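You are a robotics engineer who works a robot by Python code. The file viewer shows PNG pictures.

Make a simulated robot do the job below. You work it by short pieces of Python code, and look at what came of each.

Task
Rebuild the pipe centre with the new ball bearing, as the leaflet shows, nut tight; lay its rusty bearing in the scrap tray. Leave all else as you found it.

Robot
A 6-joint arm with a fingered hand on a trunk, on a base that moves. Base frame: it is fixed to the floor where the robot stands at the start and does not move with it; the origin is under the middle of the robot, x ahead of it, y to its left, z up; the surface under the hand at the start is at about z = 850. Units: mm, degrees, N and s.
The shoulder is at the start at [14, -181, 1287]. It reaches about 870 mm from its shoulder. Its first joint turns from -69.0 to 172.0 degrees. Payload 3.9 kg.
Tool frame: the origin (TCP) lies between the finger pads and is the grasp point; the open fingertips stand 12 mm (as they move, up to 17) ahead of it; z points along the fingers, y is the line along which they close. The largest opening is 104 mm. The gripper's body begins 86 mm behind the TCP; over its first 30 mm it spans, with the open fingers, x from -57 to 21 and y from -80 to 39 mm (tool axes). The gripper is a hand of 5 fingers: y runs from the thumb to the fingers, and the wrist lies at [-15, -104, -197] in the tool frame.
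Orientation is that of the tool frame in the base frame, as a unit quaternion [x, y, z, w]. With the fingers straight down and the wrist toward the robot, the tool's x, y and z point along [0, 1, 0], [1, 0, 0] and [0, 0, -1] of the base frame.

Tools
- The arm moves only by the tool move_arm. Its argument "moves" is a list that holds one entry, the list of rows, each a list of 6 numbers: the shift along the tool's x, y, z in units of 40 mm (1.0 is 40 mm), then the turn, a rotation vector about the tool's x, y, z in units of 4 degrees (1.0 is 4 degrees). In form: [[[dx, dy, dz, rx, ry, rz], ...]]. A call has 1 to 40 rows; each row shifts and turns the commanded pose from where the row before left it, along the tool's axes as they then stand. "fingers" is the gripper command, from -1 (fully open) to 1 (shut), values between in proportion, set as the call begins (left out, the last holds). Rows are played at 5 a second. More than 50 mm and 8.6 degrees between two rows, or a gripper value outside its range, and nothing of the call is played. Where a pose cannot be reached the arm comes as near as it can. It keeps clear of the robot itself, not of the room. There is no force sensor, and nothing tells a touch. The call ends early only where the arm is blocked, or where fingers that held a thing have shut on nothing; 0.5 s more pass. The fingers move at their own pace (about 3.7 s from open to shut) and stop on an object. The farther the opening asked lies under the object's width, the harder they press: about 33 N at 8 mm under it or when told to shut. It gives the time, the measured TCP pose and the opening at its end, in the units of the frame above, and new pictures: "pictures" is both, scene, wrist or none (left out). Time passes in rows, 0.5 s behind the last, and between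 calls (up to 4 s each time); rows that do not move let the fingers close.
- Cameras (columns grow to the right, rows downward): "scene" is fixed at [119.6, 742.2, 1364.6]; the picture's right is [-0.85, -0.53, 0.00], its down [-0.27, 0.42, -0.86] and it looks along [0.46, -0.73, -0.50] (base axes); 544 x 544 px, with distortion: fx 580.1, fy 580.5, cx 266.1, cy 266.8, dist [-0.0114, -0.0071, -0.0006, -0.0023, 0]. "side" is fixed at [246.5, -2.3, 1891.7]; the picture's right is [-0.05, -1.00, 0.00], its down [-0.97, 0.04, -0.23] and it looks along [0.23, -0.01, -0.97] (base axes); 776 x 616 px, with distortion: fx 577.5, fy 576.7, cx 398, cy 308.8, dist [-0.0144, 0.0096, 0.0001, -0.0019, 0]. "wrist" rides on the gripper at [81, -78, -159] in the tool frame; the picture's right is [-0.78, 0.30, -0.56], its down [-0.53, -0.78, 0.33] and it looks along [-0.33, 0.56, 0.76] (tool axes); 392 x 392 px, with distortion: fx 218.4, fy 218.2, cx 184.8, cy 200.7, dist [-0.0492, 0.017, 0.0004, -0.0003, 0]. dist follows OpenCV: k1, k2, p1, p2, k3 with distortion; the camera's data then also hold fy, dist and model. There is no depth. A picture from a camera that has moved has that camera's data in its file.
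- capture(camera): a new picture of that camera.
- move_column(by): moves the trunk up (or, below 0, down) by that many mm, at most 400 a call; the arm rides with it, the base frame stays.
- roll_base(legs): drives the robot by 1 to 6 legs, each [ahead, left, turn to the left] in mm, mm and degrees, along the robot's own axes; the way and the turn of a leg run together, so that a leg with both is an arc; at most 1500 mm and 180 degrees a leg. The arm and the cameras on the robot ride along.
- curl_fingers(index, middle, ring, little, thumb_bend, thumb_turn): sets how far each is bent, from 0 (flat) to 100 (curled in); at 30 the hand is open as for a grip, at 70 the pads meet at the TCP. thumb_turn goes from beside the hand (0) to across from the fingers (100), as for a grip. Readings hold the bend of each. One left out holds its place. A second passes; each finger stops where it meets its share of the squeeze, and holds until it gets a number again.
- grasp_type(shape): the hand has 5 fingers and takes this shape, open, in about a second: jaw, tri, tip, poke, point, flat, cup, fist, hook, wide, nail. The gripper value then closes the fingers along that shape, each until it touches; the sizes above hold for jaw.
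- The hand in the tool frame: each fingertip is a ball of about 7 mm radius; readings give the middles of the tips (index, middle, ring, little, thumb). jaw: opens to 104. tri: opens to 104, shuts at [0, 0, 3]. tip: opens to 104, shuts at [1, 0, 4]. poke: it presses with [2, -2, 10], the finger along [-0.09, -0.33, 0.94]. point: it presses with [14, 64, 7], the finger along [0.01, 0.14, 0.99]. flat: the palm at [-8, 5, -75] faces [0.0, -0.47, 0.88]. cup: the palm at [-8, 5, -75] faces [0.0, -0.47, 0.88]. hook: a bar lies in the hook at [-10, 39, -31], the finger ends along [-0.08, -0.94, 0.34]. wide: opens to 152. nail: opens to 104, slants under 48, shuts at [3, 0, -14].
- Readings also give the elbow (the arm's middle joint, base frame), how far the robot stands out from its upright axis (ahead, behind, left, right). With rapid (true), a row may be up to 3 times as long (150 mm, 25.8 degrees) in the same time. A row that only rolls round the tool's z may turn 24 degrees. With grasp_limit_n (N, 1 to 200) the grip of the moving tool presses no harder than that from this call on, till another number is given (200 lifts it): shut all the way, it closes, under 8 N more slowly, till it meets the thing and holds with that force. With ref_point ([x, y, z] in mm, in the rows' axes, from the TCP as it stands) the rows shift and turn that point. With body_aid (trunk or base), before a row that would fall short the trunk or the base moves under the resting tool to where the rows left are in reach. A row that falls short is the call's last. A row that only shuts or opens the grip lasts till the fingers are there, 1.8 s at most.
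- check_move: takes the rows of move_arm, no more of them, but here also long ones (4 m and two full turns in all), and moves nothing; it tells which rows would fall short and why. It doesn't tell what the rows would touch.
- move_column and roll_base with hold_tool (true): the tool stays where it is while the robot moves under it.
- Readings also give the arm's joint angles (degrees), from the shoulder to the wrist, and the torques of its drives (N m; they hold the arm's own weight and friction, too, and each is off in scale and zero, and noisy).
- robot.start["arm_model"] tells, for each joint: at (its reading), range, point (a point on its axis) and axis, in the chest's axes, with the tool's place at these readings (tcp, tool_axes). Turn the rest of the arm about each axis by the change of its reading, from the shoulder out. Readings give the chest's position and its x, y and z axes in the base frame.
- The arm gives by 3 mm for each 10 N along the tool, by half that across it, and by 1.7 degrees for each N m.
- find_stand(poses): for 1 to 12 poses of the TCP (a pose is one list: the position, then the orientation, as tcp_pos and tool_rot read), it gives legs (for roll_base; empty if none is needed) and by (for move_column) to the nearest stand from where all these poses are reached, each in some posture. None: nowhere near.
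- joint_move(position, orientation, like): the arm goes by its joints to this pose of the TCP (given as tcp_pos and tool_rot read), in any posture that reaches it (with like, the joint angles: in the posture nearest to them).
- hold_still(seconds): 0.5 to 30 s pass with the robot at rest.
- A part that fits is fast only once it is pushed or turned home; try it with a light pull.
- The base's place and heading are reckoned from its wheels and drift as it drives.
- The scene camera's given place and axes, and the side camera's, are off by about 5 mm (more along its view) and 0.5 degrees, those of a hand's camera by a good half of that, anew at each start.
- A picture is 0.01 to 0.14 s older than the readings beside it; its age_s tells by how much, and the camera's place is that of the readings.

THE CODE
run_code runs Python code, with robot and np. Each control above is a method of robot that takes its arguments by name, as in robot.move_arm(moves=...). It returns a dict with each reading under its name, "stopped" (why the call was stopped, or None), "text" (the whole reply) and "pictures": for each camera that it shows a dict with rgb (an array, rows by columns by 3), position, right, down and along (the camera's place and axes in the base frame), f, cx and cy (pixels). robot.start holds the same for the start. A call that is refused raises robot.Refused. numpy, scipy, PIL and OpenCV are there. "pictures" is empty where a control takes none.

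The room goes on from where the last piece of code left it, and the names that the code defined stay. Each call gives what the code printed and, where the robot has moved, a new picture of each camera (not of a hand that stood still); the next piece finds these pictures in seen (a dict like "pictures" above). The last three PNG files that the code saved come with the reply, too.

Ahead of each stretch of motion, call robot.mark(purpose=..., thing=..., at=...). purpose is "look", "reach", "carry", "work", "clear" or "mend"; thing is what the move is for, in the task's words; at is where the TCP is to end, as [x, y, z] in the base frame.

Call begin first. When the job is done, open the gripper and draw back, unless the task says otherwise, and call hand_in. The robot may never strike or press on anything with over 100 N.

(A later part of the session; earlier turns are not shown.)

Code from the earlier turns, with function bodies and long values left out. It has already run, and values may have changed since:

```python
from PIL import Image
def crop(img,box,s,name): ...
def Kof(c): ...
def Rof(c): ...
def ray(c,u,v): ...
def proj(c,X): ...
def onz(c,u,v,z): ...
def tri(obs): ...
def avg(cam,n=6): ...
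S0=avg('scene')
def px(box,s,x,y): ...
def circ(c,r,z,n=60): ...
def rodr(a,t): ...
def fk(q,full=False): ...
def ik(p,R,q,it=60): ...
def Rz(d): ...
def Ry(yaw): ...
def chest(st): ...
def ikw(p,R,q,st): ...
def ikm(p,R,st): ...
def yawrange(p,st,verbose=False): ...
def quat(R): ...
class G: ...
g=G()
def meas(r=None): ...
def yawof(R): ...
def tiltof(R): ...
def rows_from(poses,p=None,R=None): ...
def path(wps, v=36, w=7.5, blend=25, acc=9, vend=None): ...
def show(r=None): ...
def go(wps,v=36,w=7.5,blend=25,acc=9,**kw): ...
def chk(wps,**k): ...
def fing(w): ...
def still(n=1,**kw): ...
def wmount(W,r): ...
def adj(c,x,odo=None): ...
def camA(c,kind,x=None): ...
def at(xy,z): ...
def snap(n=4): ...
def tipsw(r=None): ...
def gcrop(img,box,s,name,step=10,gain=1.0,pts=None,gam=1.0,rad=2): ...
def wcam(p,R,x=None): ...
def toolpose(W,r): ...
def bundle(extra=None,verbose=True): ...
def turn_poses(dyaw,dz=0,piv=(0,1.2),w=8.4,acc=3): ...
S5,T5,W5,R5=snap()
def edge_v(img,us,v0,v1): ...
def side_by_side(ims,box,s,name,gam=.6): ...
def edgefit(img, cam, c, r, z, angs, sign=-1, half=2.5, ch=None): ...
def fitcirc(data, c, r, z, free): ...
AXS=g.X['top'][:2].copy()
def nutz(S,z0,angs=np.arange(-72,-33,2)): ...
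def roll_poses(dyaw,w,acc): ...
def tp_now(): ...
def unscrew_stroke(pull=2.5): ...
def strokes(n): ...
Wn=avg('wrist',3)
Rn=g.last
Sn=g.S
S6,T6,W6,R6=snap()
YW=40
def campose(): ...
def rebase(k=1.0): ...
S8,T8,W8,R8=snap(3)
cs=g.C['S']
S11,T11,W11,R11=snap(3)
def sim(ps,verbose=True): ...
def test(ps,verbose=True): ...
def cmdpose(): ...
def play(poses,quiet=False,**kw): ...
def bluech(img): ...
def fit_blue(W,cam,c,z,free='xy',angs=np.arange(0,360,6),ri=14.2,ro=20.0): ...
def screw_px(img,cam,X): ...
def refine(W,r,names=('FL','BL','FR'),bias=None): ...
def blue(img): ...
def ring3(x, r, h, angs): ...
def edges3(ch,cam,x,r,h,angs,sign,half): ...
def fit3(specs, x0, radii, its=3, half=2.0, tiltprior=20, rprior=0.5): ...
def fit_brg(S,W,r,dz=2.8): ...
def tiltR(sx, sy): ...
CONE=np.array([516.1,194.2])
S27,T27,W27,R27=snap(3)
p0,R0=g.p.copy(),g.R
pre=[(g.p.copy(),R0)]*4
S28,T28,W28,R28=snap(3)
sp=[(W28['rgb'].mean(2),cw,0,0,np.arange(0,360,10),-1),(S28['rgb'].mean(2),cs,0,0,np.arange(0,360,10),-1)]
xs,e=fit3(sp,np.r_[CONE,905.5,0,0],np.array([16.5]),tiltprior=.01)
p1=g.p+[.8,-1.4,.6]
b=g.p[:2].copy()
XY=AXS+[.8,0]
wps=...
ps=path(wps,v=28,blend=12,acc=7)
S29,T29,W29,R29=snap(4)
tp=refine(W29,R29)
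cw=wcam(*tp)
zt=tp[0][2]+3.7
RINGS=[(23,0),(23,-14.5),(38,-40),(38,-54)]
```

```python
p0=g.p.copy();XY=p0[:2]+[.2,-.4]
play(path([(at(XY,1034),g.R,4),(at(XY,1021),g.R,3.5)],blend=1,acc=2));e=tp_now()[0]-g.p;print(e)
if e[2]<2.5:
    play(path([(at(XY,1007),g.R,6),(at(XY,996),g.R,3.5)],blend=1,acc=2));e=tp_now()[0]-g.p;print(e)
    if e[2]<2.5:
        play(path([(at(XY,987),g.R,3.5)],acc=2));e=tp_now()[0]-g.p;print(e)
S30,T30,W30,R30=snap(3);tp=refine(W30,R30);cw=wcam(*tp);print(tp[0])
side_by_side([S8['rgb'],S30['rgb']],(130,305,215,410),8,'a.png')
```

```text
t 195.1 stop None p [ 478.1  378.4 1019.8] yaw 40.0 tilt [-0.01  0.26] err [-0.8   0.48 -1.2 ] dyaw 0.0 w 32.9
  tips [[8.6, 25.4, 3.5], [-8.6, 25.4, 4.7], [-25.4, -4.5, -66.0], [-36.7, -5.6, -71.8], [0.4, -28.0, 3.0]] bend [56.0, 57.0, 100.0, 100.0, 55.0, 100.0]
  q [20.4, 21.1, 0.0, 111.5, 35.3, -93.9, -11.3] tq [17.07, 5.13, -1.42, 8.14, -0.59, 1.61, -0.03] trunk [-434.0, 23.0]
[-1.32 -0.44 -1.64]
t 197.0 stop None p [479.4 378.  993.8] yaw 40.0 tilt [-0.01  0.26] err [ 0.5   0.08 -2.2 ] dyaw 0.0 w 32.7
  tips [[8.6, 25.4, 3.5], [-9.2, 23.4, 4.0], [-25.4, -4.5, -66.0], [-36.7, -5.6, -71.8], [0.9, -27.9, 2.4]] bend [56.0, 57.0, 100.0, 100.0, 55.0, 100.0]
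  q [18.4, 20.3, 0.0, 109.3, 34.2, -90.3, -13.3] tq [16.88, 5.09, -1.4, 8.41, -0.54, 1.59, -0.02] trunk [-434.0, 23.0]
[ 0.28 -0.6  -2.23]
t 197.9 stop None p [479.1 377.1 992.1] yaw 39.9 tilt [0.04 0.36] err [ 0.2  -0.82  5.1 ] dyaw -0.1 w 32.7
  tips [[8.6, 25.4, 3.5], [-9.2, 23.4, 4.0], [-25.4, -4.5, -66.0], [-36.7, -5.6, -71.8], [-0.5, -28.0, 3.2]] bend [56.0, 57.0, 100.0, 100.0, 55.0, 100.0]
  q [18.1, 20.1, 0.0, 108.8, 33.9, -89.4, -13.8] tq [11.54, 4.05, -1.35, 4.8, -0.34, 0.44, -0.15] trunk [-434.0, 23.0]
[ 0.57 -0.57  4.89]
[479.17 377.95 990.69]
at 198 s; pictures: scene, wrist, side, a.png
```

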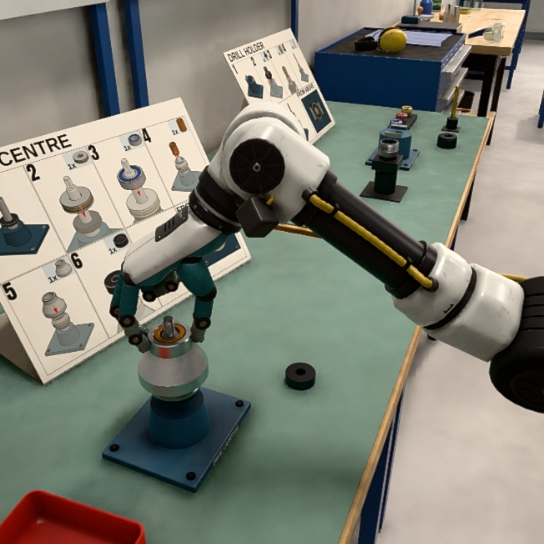

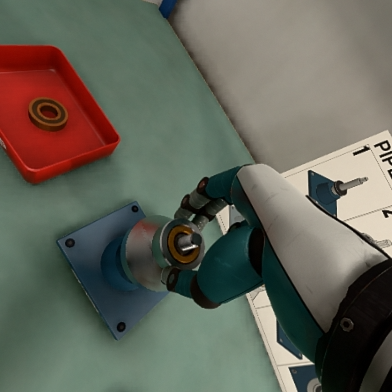

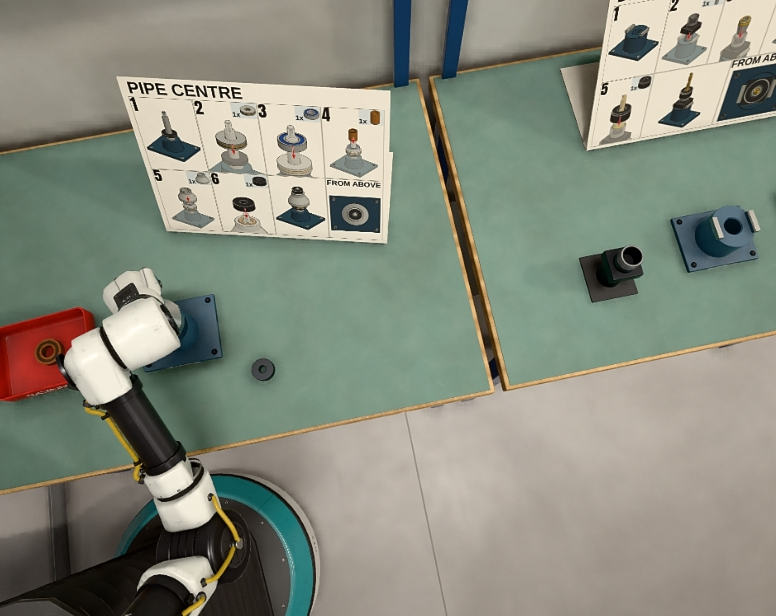

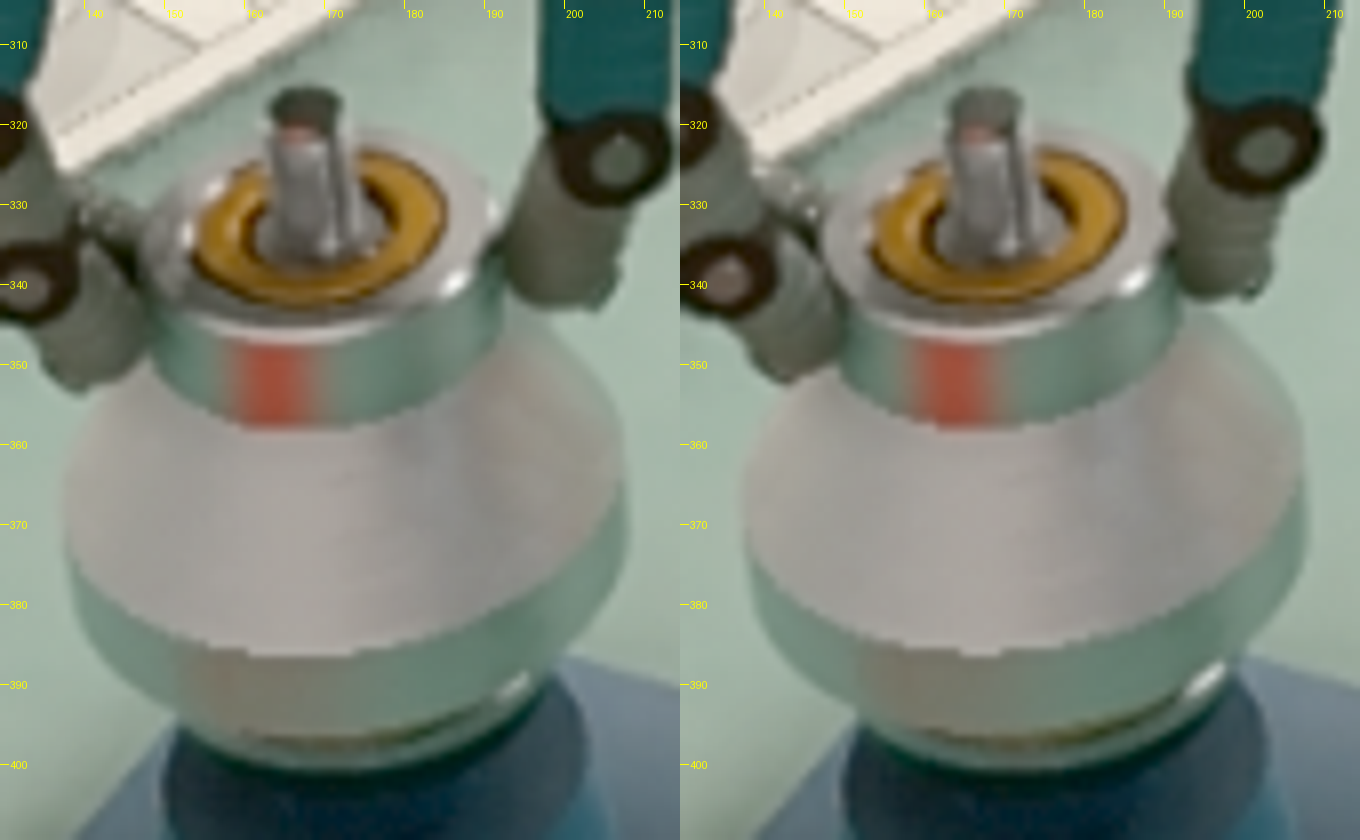

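```python
NUT=np.array([403.6,224.8])
robot.mark(purpose='reach',thing='nut',at=[404,225,862])
p0,R0=g.p.copy(),g.R
g.p=p0+[0,0,4];pre=[(g.p.copy(),R0)]*4
ps=pre+path([(at(AXS+[1,0],1008),Ry(YW),12),(at(AXS,1044),Ry(YW-2),22),(at(AXS*.5+NUT*.5,1040),Ry(26)),(at(NUT,940),Ry(20)),(at(NUT,890),Ry(20),20),(at(NUT,864),Ry(20),9)],blend=16)
g.p,g.R=p0,R0;assert test(ps,True)
play(ps,fingers=fing(58));print(tp_now()[0]-g.p)
S31,T31,W31,R31=snap(3);tp=toolpose(W31,R31);cw=wcam(*tp)
gcrop(W31['rgb'],(130,195,230,295),9,'a.png',gam=.55,pts=[proj(cw,circ(tp[0],19.3,865.3)),proj(cw,circ(tp[0],6.2,865.3)),proj(cw,circ(tp[0],19.3,851.5))],rad=1)
side_by_side([S6['rgb'],S31['rgb']],(130,305,215,410),8,'b.png')
```

```text
[479. 378. 991.] 40 True [ 18.  21.   0. 108.  34. -89. -14.] dq 1 sv 0.35
[479. 378. 991.] 40 True [ 18.  21.   0. 108.  34. -89. -14.] dq 0 sv 0.35
[479. 378. 991.] 40 True [ 18.  21.   0. 108.  34. -89. -14.] dq 0 sv 0.35
[479. 378. 991.] 40 True [ 18.  21.   0. 108.  34. -89. -14.] dq 0 sv 0.35
[479. 378. 996.] 40 True [ 18.  21.   0. 109.  35. -90. -14.] dq 1 sv 0.35
[ 479.  378. 1007.] 40 True [ 19.  21.   0. 110.  35. -91. -13.] dq 2 sv 0.34
[ 478.  378. 1022.] 39 True [ 20.  22.   0. 111.  35. -93. -11.] dq 2 sv 0.33
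[ 475.  373. 1041.] 37 True [ 21.  23.   0. 113.  36. -95.  -7.] dq 4 sv 0.31
[ 464.  349. 1042.] 33 True [ 17.  29.   0. 117.  38. -93.  -1.] dq 6 sv 0.27
[ 449.  319. 1041.] 29 True [ 10.  39.   0. 121.  42. -86.   8.] dq 10 sv 0.22
[ 436.  291. 1027.] 25 True [  1.  50.   0. 123.  45. -76.  16.] dq 10 sv 0.17
[ 426.  271. 1000.] 24 True [ -8.  56.   0. 122.  44. -66.  20.] dq 10 sv 0.15
[416. 251. 974.] 22 True [-16.  61.   0. 121.  43. -56.  24.] dq 10 sv 0.13
[408. 234. 952.] 21 True [-22.  64.   0. 119.  41. -49.  27.] dq 7 sv 0.12
[404. 226. 933.] 20 True [-22.  61.   0. 117.  40. -48.  25.] dq 3 sv 0.14
[404. 225. 913.] 20 True [-20.  55.   0. 114.  39. -49.  20.] dq 6 sv 0.20
[404. 225. 896.] 20 True [-18.  51.   0. 112.  38. -50.  16.] dq 4 sv 0.24
[404. 225. 886.] 20 True [-18.  48.   0. 111.  37. -50.  14.] dq 2 sv 0.26
[404. 225. 877.] 20 True [-17.  47.   0. 109.  37. -50.  12.] dq 2 sv 0.28
[404. 225. 869.] 20 True [-16.  45.   0. 108.  37. -50.  10.] dq 2 sv 0.30
[404. 225. 864.] 20 True [-16.  44.   0. 107.  36. -50.   9.] dq 1 sv 0.31
every row is in reach

t 203.2 stop None p [403.  224.4 864.4] yaw 20.0 tilt [0.13 0.19] err [-0.6 -0.4  0.4] dyaw -0.0 w 58.0
  tips [[8.7, 35.9, 4.7], [-8.1, 37.2, 4.0], [-25.5, -6.7, -55.7], [-35.5, -8.3, -62.1], [0.7, -37.1, 3.6]] bend [47.0, 47.0, 95.0, 96.0, 49.0, 100.0]
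  q [-16.0, 43.7, 0.0, 108.2, 35.5, -50.6, 10.0] tq [5.77, 8.41, -1.37, 4.94, -0.92, 0.73, -0.15] trunk [-434.0, 23.0]
[-0.32 -0.53  0.63]
at 203 s; pictures: scene, wrist, side, a.png, b.png
```

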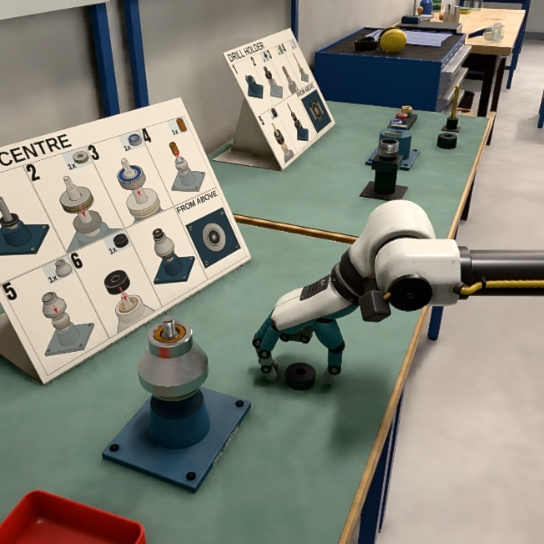

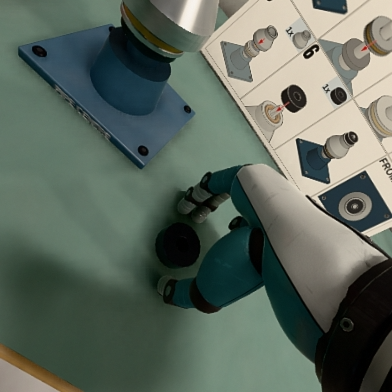

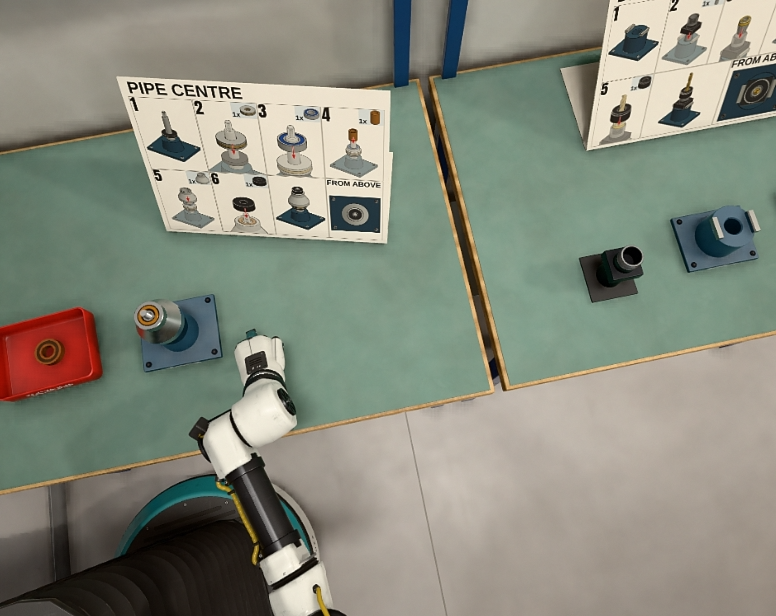

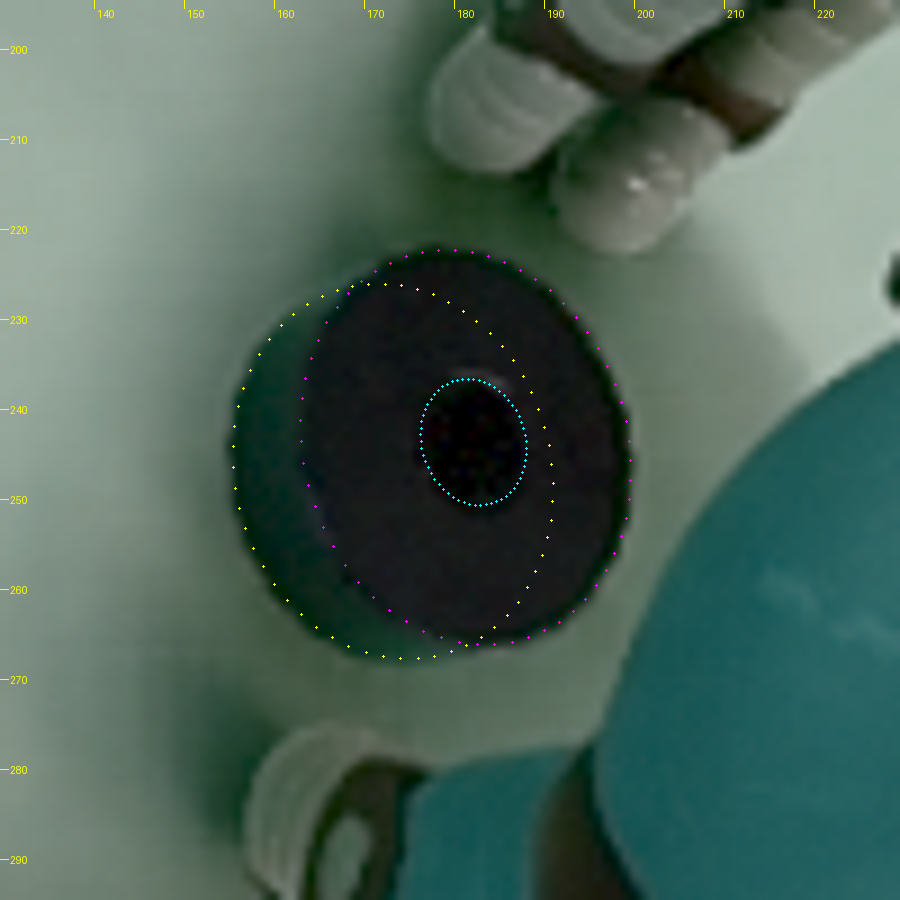

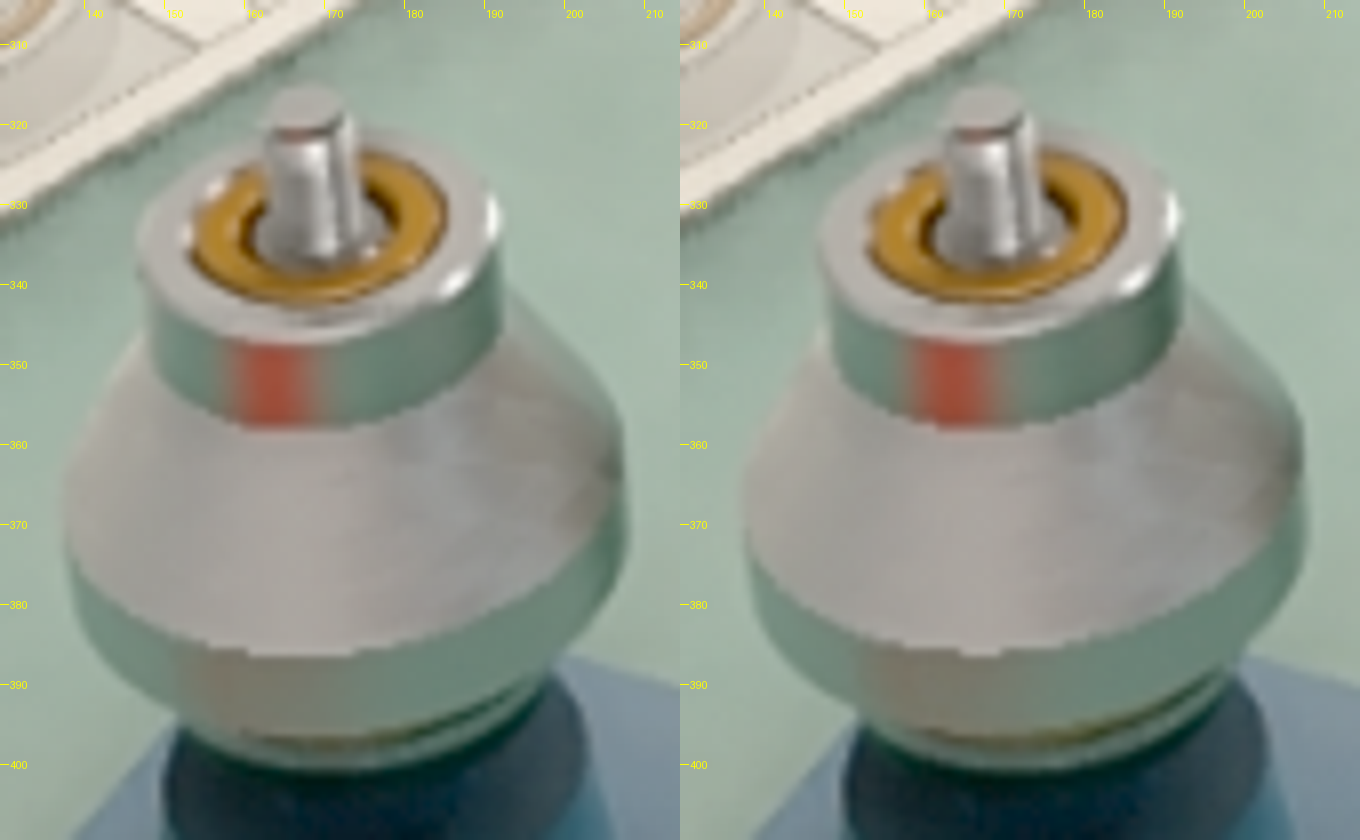

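```python
p1=g.p+[0,0,-2.0]
play([(p1,g.R)]*6,fingers=1.0,grasp_limit_n=20)
assert 25<g.last['grip_width']<38
robot.mark(purpose='carry',thing='nut',at=[478,378,1015])
b=g.p[:2].copy();XY=AXS+[.2,.2]
wps=[(at(b,880),Ry(20),8),(at(b,935),Ry(22)),(at(AXS*.45+NUT*.55+[-8,8],1042),Ry(42)),(at(XY,1046),Ry(88)),(at(XY,1040),Ry(90),8),(at(XY,1031),Ry(90),5)]
ps=path(wps,v=30,blend=10,acc=7);assert test(ps,True)
play(ps);print(tp_now()[0]-g.p)
S32,T32,W32,R32=snap(5);tp=refine(W32,R32,('FL','FR','BR'));cw=wcam(*tp);print(tp[0],g.sres.ravel())
zt=tp[0][2]+2.8
RN=[(19.3,0),(6.2,0),(19.3,-13.7)]
gcrop(W32['rgb'],(125,195,225,295),9,'a.png',gam=.55,pts=[proj(cw,circ(AXS,r,zt+h)) for r,h in RN],rad=1)
gcrop(S32['rgb'],(125,270,205,350),12,'b.png',gam=.55,pts=[proj(cs,circ(AXS,r,zt+h)) for r,h in RN],rad=1)
```

```text
t 204.8 stop None p [402.3 225.9 862.9] yaw 20.0 tilt [0.13 0.19] err [-1.3  1.1  0.9] dyaw -0.0 w 31.6
  tips [[8.8, 20.3, 4.3], [-9.3, 23.2, 4.8], [-24.7, -6.5, -58.0], [-36.4, -8.3, -65.3], [-0.2, -25.6, 3.2]] bend [59.0, 58.0, 97.0, 98.0, 57.0, 100.0]
  q [-15.9, 43.2, 0.0, 108.1, 35.3, -50.7, 9.7] tq [5.39, 8.88, -1.47, 5.14, -1.12, 0.88, -0.16] trunk [-434.0, 23.0]
[404. 225. 866.] 20 True [-16.  44.   0. 108.  36. -50.  10.] dq 1 sv 0.31
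[404. 225. 873.] 20 True [-16.  45.   0. 109.  37. -51.  11.] dq 1 sv 0.29
[404. 225. 881.] 20 True [-17.  47.   0. 110.  37. -51.  12.] dq 2 sv 0.27
[404. 225. 893.] 20 True [-18.  50.   0. 112.  38. -51.  14.] dq 3 sv 0.25
[404. 225. 912.] 21 True [-20.  55.   0. 114.  40. -50.  18.] dq 5 sv 0.20
[404. 227. 936.] 23 True [-22.  62.   0. 117.  42. -47.  23.] dq 8 sv 0.14
[410. 243. 960.] 27 True [-19.  64.   0. 119.  47. -50.  20.] dq 5 sv 0.12
[415. 259. 983.] 31 True [-14.  64.   0. 121.  52. -54.  15.] dq 5 sv 0.12
[ 420.  276. 1006.] 35 True [ -8.  62.   0. 122.  56. -61.   9.] dq 7 sv 0.13
[ 426.  292. 1029.] 39 True [ -1.  58.   0. 122.  59. -69.   4.] dq 8 sv 0.15
[ 433.  308. 1042.] 46 True [  6.  52.   0. 120.  62. -77.  -4.] dq 8 sv 0.19
[ 441.  320. 1043.] 53 True [ 12.  47.   0. 117.  64. -83. -14.] dq 9 sv 0.22
[ 448.  332. 1044.] 60 True [ 17.  42.   0. 113.  66. -89. -22.] dq 9 sv 0.26
[ 456.  344. 1044.] 67 True [ 22.  38.   0. 109.  66. -95. -30.] dq 8 sv 0.29
[ 464.  356. 1045.] 74 True [  26.   33.    0.  104.   66. -100.  -38.] dq 8 sv 0.32
[ 470.  366. 1045.] 80 True [  30.   30.    0.  100.   66. -105.  -44.] dq 6 sv 0.34
[ 475.  373. 1046.] 85 True [  33.   28.    0.   96.   65. -108.  -49.] dq 5 sv 0.34
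[ 477.  377. 1044.] 88 True [  35.   26.    0.   94.   65. -109.  -52.] dq 3 sv 0.35
[ 478.  379. 1039.] 89 True [  35.   26.    0.   93.   64. -110.  -54.] dq 2 sv 0.35
[ 478.  379. 1034.] 90 True [  35.   25.    0.   92.   64. -110.  -55.] dq 1 sv 0.35
[ 478.  379. 1031.] 90 True [  34.   25.    0.   92.   64. -110.  -55.] dq 0 sv 0.35
every row is in reach

t 210.0 stop None p [ 478.7  379.4 1029.2] yaw 90.0 tilt [-0.34 -0.11] err [ 0.6   0.88 -1.8 ] dyaw 0.0 w 29.3
  tips [[7.6, 21.2, 3.8], [-9.3, 23.2, 4.8], [-25.5, -3.4, -66.2], [-36.8, -6.2, -71.3], [-1.0, -25.3, 3.2]] bend [59.0, 58.0, 100.0, 100.0, 58.0, 100.0]
  q [34.4, 25.0, 0.0, 92.6, 63.5, -109.9, -54.7] tq [16.61, 4.4, -1.46, 5.7, 0.09, 0.5, -0.09] trunk [-434.0, 23.0]
[ 1.58  0.83 -1.44]
[ 479.36  379.1  1029.11] [ 0.27 -0.13  0.53  0.09  0.6  -0.17]
at 210 s; pictures: scene, wrist, side, a.png, b.png
```

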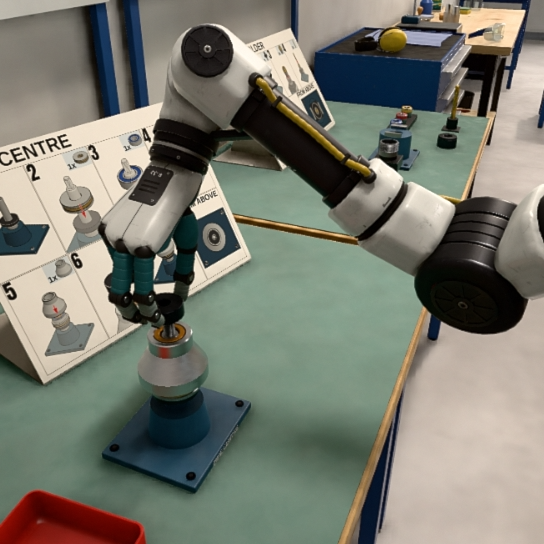

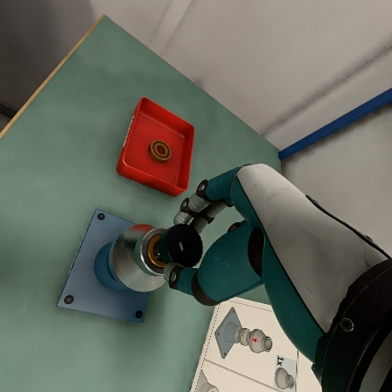

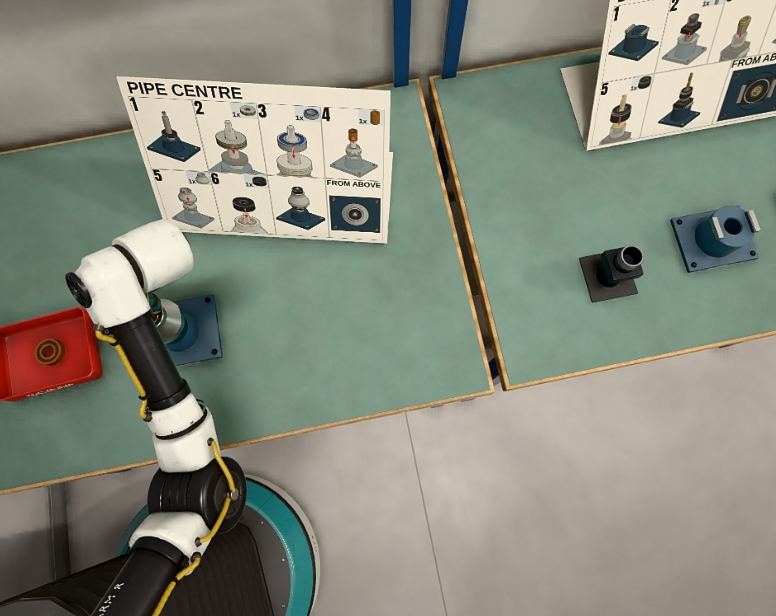

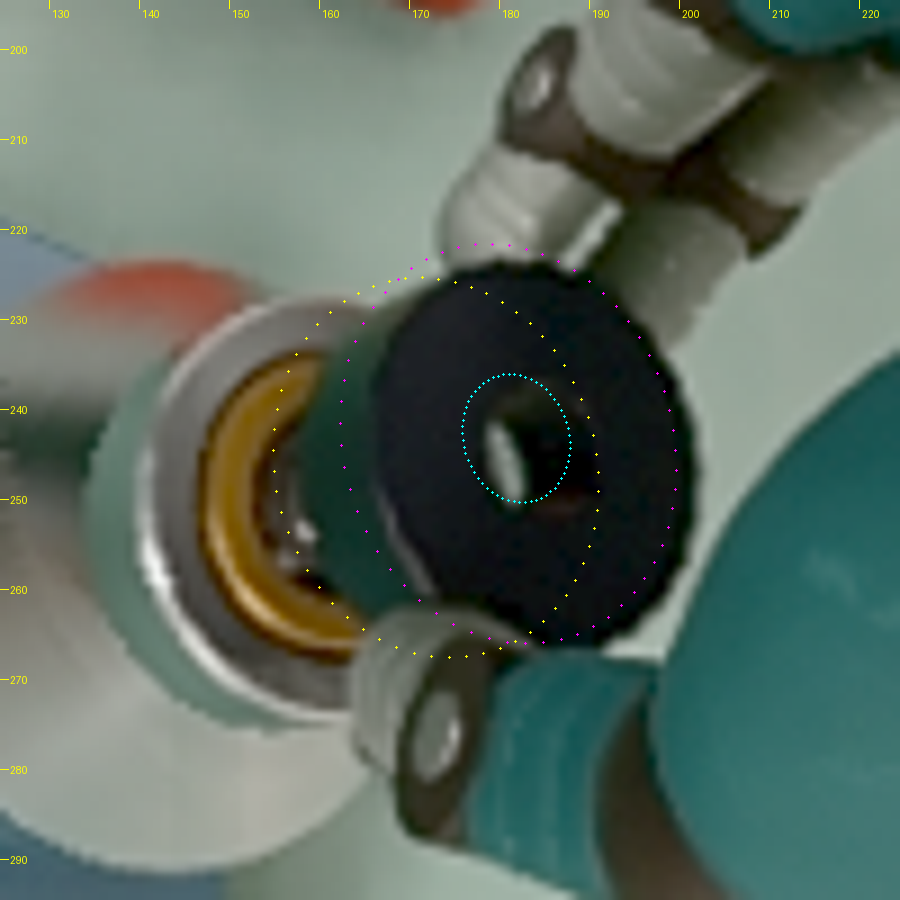

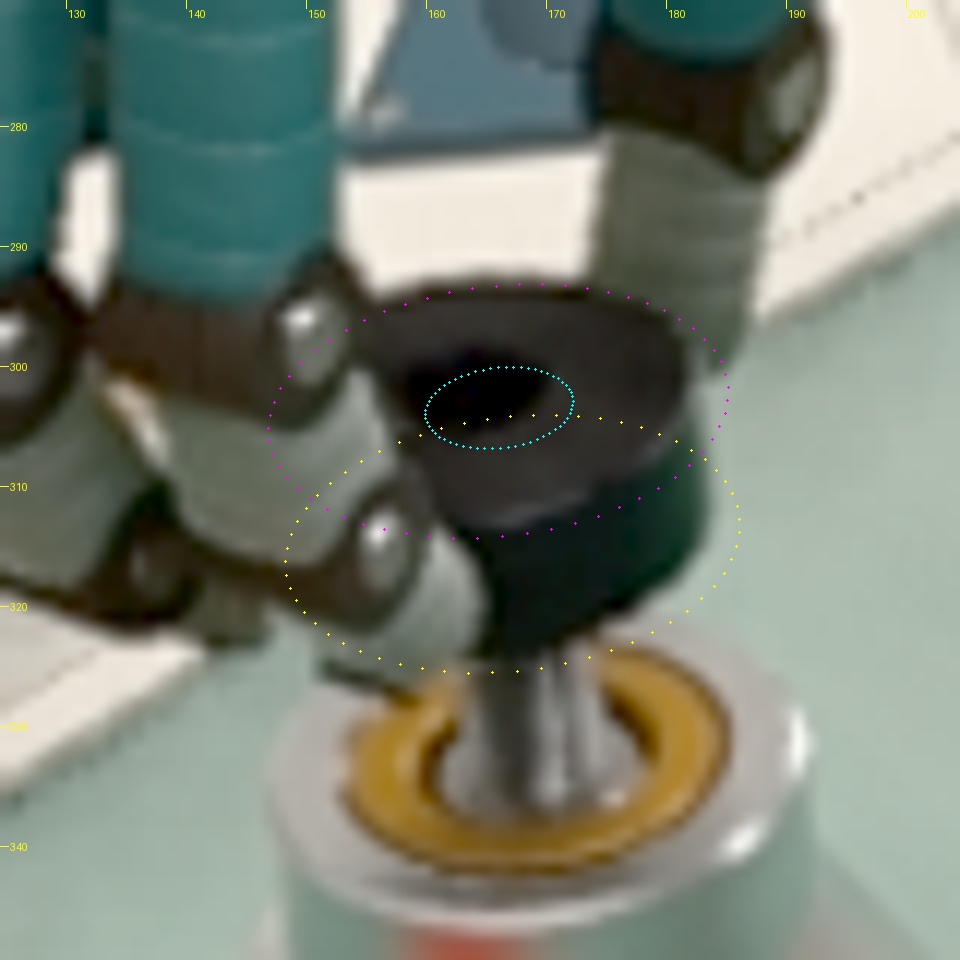

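```python
def lg(im): return 60*np.log(im['rgb'].astype(float).mean(2)+25)
def fit_nut(S,W,r,x0,names=('FL','FR','BR'),tiltprior=3):
    tp=refine(W,r,names);cw=wcam(*tp)
    sp=[(lg(S),cs,0,0,np.arange(-115,-18,4),-1),(lg(W),cw,0,0,np.r_[np.arange(-40,140,4)],-1),(lg(S),cs,0,-13.4,np.arange(150,215,4),-1),(lg(W),cw,0,-13.4,np.arange(185,265,4),-1)]
    x,e=fit3(sp,np.r_[x0,0,0],np.array([19.3]),tiltprior=tiltprior,half=1.8)
    bot=ring3(x[:5],0,-14,[0])[0];print('fit',x,round(e,2),'tcp',tp[0],'in tool',tp[1].T@(x[:3]-tp[0]),'top off',x[:2]-AXS,'bottom off',bot[:2]-AXS)
    a=gcrop(S['rgb'],(140,280,200,350),9,'a.png',gam=.55,pts=[g.D[0],g.D[2],proj(cs,ring3(x[:5],x[5],0,np.arange(0,360,6)))],rad=1)
    b=gcrop(W['rgb'],(145,210,215,280),9,'a.png',gam=.55,pts=[g.D[1],g.D[3],proj(cw,ring3(x[:5],x[5],0,np.arange(0,360,6)))],rad=1)
    o=Image.new('RGB',(a.width+b.width,a.height));o.paste(a,(0,0));o.paste(b,(a.width,0));return x,o,tp
xr,o,_=fit_nut(Sn,Wn,Rn,at(AXS,1019.3));o.save('b.png')
xn,o,tp=fit_nut(S32,W32,R32,at(AXS+[3.2,.3],1032.3));o.save('a.png')
```

```text
fit [ 477.2   377.88 1019.56    0.2    -0.56   19.58] 0.17 tcp [ 478.22  378.12 1014.56] in tool [ 1.03 -0.13 -5.  ] top off [-0.69 -0.44] bottom off [-0.74 -0.3 ]
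fit [ 481.23  378.3  1031.71    1.11   -0.25   19.4 ] 0.13 tcp [ 479.36  379.1  1029.11] in tool [-1.85 -0.8  -2.61] top off [ 3.33 -0.01] bottom off [3.06 0.05]
at 210 s; pictures: b.png, a.png
```

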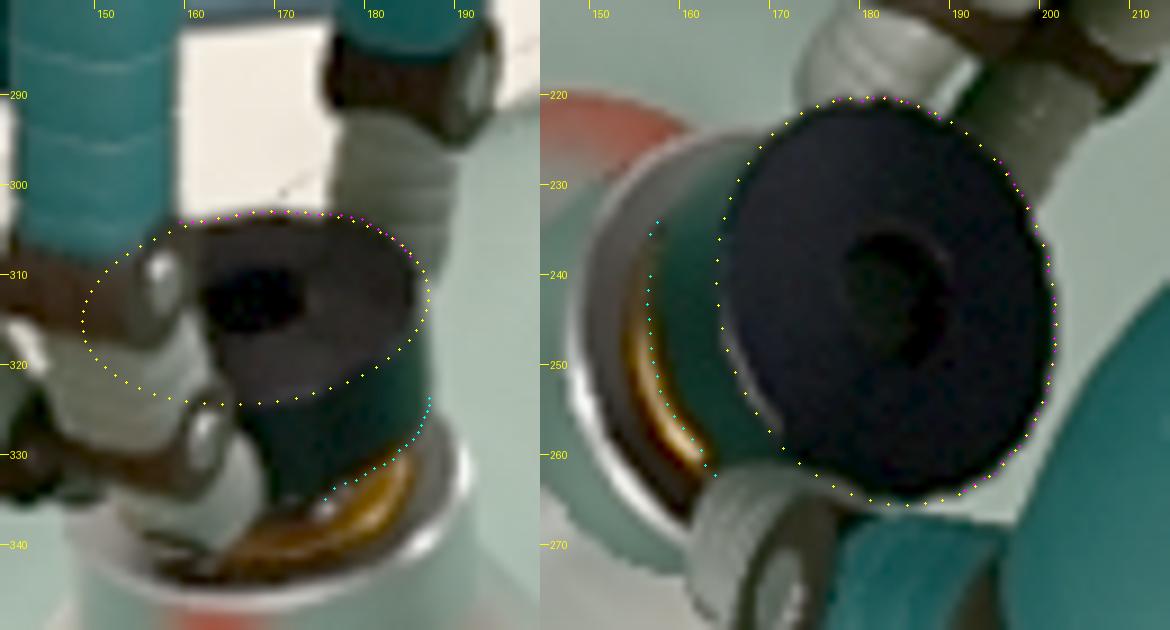

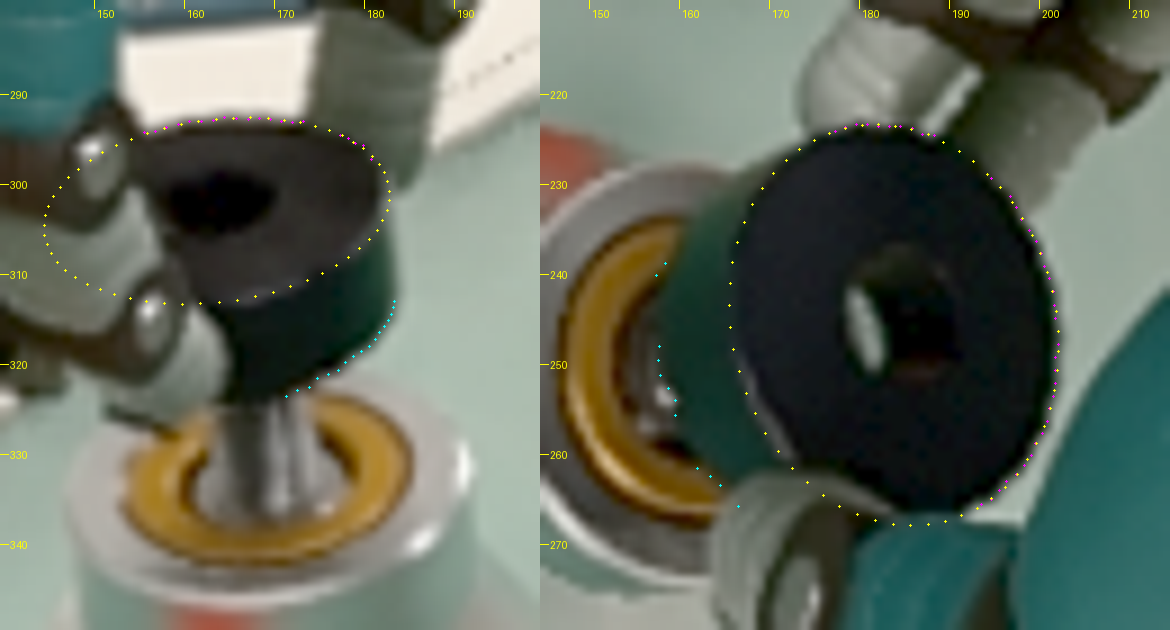

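```python
x5,o,_=fit_nut(S5,W5,R5,at(AXS,1011.4))
ref=(x5[:2]+xr[:2])/2;print('ref',ref-AXS)
d=ref-ring3(xn[:5],0,-10,[0])[0][:2];print(d)
p0=g.p.copy()
play([(p0+np.r_[d*.6,-.5],g.R),(p0+np.r_[d,-1.5],g.R)])
S33,T33,W33,R33=snap(4)
xn2,o,tp=fit_nut(S33,W33,R33,at(ref,xn[2]-1.5));o.save('a.png')
```

```text
fit [ 478.02  378.2  1011.11   -0.28   -0.84   19.48] 0.17 tcp [ 478.05  377.17 1007.35] in tool [-0.08  1.04 -3.76] top off [ 0.12 -0.11] bottom off [0.19 0.09]
ref [-0.29 -0.28]
[-3.42 -0.31]
t 210.7 stop None p [ 473.9  378.5 1028.9] yaw 90.0 tilt [-0.34 -0.11] err [-0.77  0.29 -0.6 ] dyaw 0.0 w 29.3
  tips [[7.6, 21.2, 3.8], [-9.3, 23.2, 4.8], [-25.5, -3.4, -66.2], [-36.8, -6.2, -71.3], [-1.0, -25.3, 3.2]] bend [59.0, 58.0, 100.0, 100.0, 58.0, 100.0]
  q [33.4, 25.4, 0.0, 93.9, 64.0, -109.7, -54.1] tq [15.64, 4.06, -1.34, 5.69, -0.02, 0.6, -0.16] trunk [-434.0, 23.0]
fit [ 476.22  377.47 1030.61    0.66   -0.76   19.43] 0.14 tcp [ 474.56  378.46 1027.92] in tool [-1.64 -0.99 -2.7 ] top off [-1.68 -0.85] bottom off [-1.84 -0.66]
at 211 s; pictures: scene, wrist, side, a.png
```

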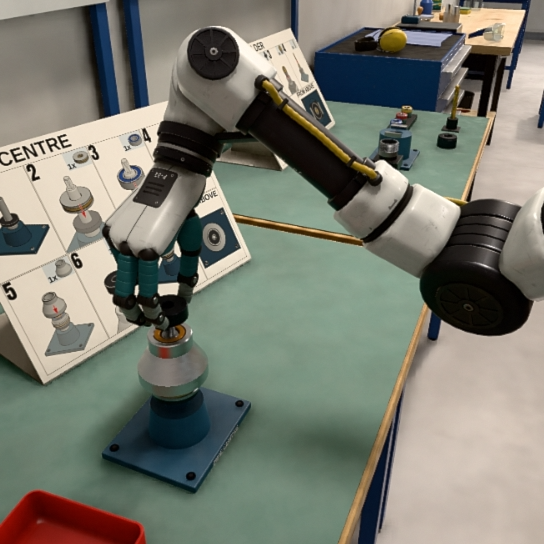

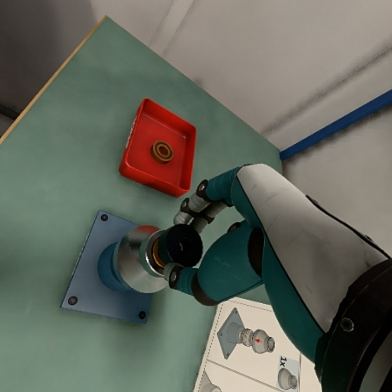

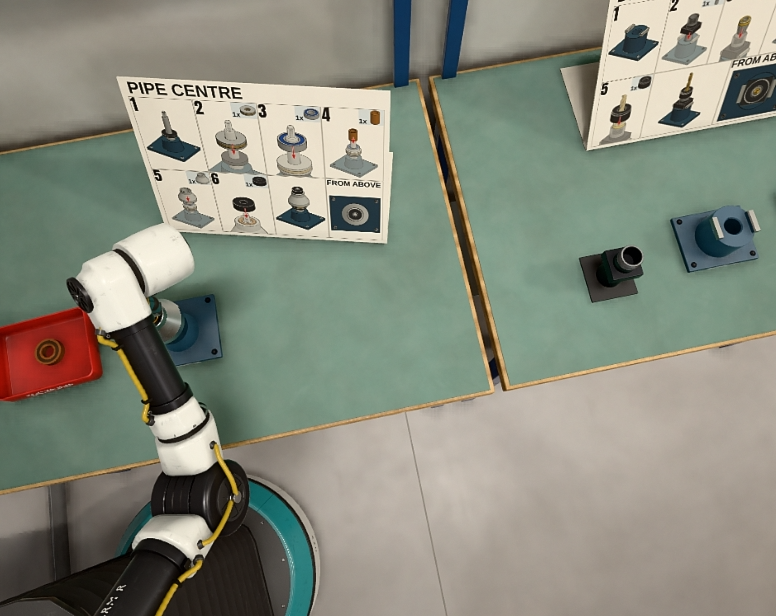

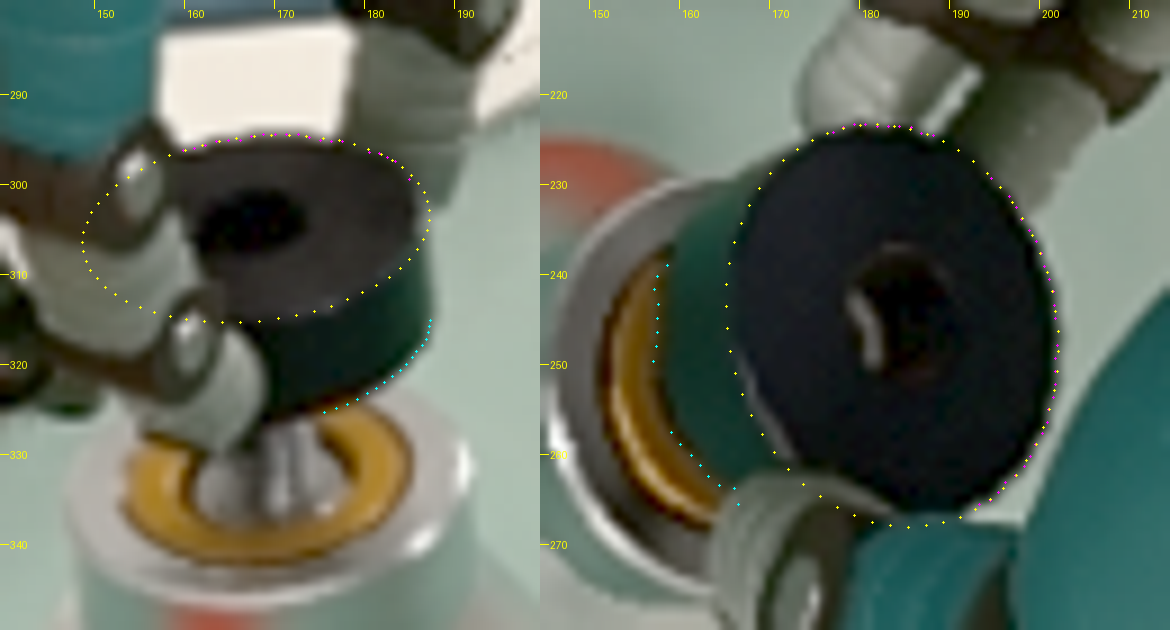

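```python
p0=g.p.copy();d=np.array([1.0,.5])
play([(p0+np.r_[d,-.5],g.R),(p0+np.r_[d,-2],g.R),(p0+np.r_[d,-4],g.R),(p0+np.r_[d,-6],g.R),(p0+np.r_[d,-7.5],g.R)])
S34,T34,W34,R34=snap(4);t=tp_now()
xn3,o,tp=fit_nut(S34,W34,R34,at(ref,t[0][2]+2.4));o.save('a.png')
```

```text
t 212.2 stop None p [ 475.2  379.  1021.8] yaw 90.0 tilt [-0.34 -0.11] err [-0.47  0.29 -0.2 ] dyaw 0.0 w 29.3
  tips [[7.6, 21.2, 3.8], [-9.3, 23.2, 4.8], [-25.5, -3.4, -66.2], [-36.8, -6.2, -71.3], [-1.0, -25.3, 3.2]] bend [59.0, 58.0, 100.0, 100.0, 58.0, 100.0]
  q [33.1, 25.0, 0.0, 93.1, 63.3, -109.1, -55.0] tq [16.23, 4.91, -1.39, 5.75, 0.1, 0.53, -0.14] trunk [-434.0, 23.0]
fit [ 477.63  378.2  1023.45    0.58   -0.54   19.45] 0.12 tcp [ 475.8   379.   1021.04] in tool [-1.82 -0.8  -2.41] top off [-0.27 -0.11] bottom off [-0.41  0.02]
at 212 s; pictures: scene, wrist, side, a.png
```

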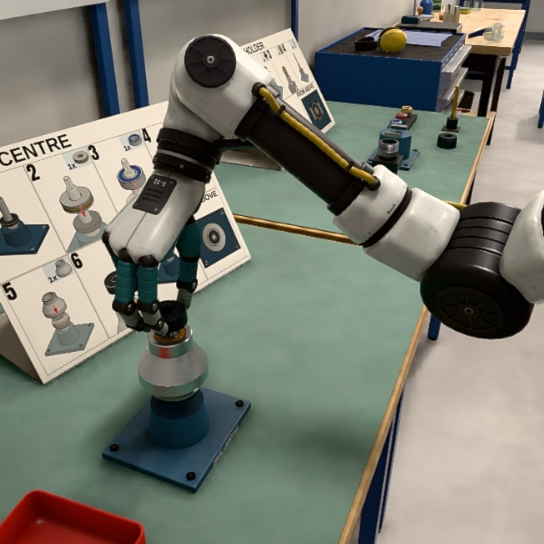

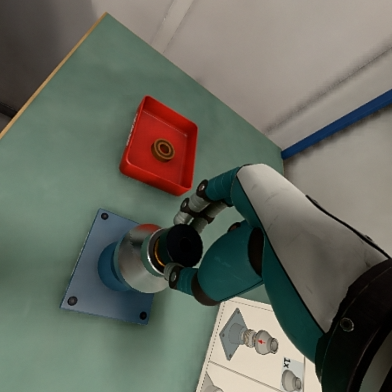

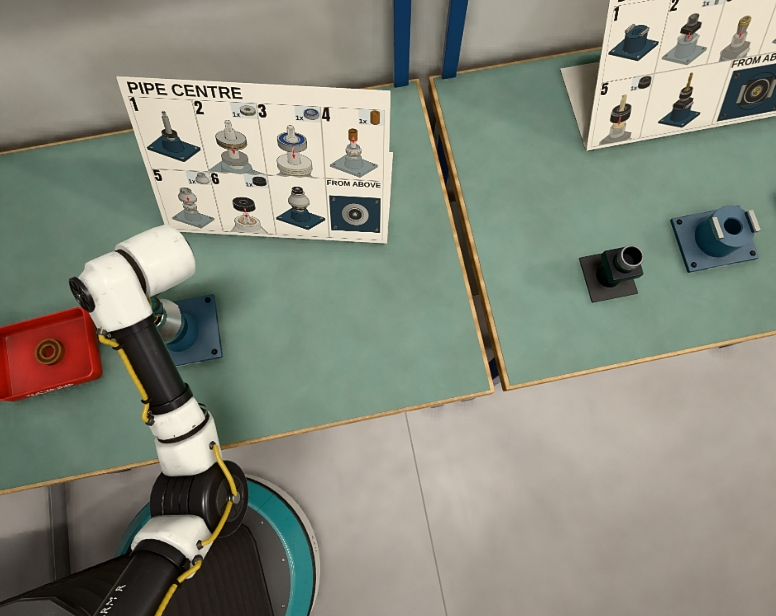

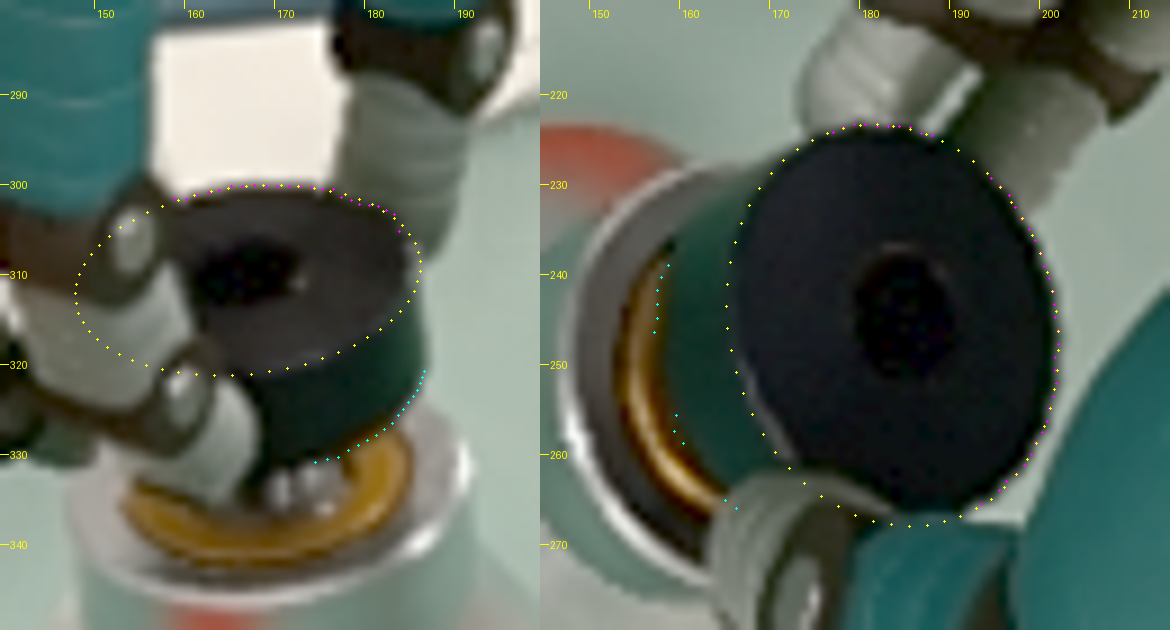

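```python
robot.mark(purpose='work',thing='nut (screw on)',at=[478,378,1014])
p0=g.p.copy()
play([(p0+[0,0,-z],g.R) for z in (2.5,5,7,8.3)])
S35,T35,W35,R35=snap(3);t=tp_now()
xn4,o,tp=fit_nut(S35,W35,R35,at(ref,t[0][2]+2.4));print(nutz(S35,xn4[2]),nutz(S0,1011))
assert xn4[2]<1019.5
ps=turn_poses(-165,-.8,(-1.8,-.8));assert test(ps,False)
play(ps);print(tp_now()[0]-g.p)
S36,T36,W36,R36=snap(3)
side_by_side([W35['rgb'],W36['rgb']],(140,205,215,285),9,'a.png')
```

```text
t 213.3 stop None p [ 477.1  379.9 1014.1] yaw 90.0 tilt [-0.23  0.  ] err [1.43 1.19 0.4 ] dyaw 0.0 w 28.8
  tips [[7.6, 21.2, 3.8], [-9.3, 23.2, 4.8], [-25.5, -3.4, -66.2], [-36.8, -6.2, -71.3], [-1.0, -25.3, 3.2]] bend [60.0, 58.0, 100.0, 100.0, 57.0, 100.0]
  q [32.6, 24.8, 0.0, 92.5, 62.9, -108.4, -56.0] tq [14.23, 4.78, -1.39, 4.39, -0.11, 0.23, -0.18] trunk [-434.0, 23.0]
fit [ 478.01  378.54 1017.27   -0.02   -0.22   19.36] 0.11 tcp [ 476.11  379.29 1014.43] in tool [-1.89 -0.75 -2.85] top off [0.11 0.23] bottom off [0.12 0.28]
({'x': 477.9, 'y': 378.32, 'r': 19.3, 'z': 1017.14}, 0.1) ({'x': 477.9, 'y': 378.32, 'r': 19.3, 'z': 1010.73}, 0.28)
every row is in reach

t 218.0 stop None p [ 478.8  377.8 1014.6] yaw -74.8 tilt [-0.11 -0.02] err [-0.62  0.2   1.7 ] dyaw 0.2 w 28.8
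  tips [[8.3, 22.2, 3.8], [-8.0, 22.1, 4.2], [-25.5, -3.4, -66.2], [-36.8, -6.2, -71.3], [0.9, -24.8, 3.3]] bend [59.0, 58.0, 100.0, 100.0, 56.0, 100.0]
  q [33.1, -8.6, 0.0, 82.5, -48.1, -110.9, 75.0] tq [15.01, -2.14, -1.47, 4.71, -0.76, -0.25, -0.14] trunk [-434.0, 23.0]
[-0.67  0.84  1.54]
at 218 s; pictures: scene, wrist, side, a.png
```

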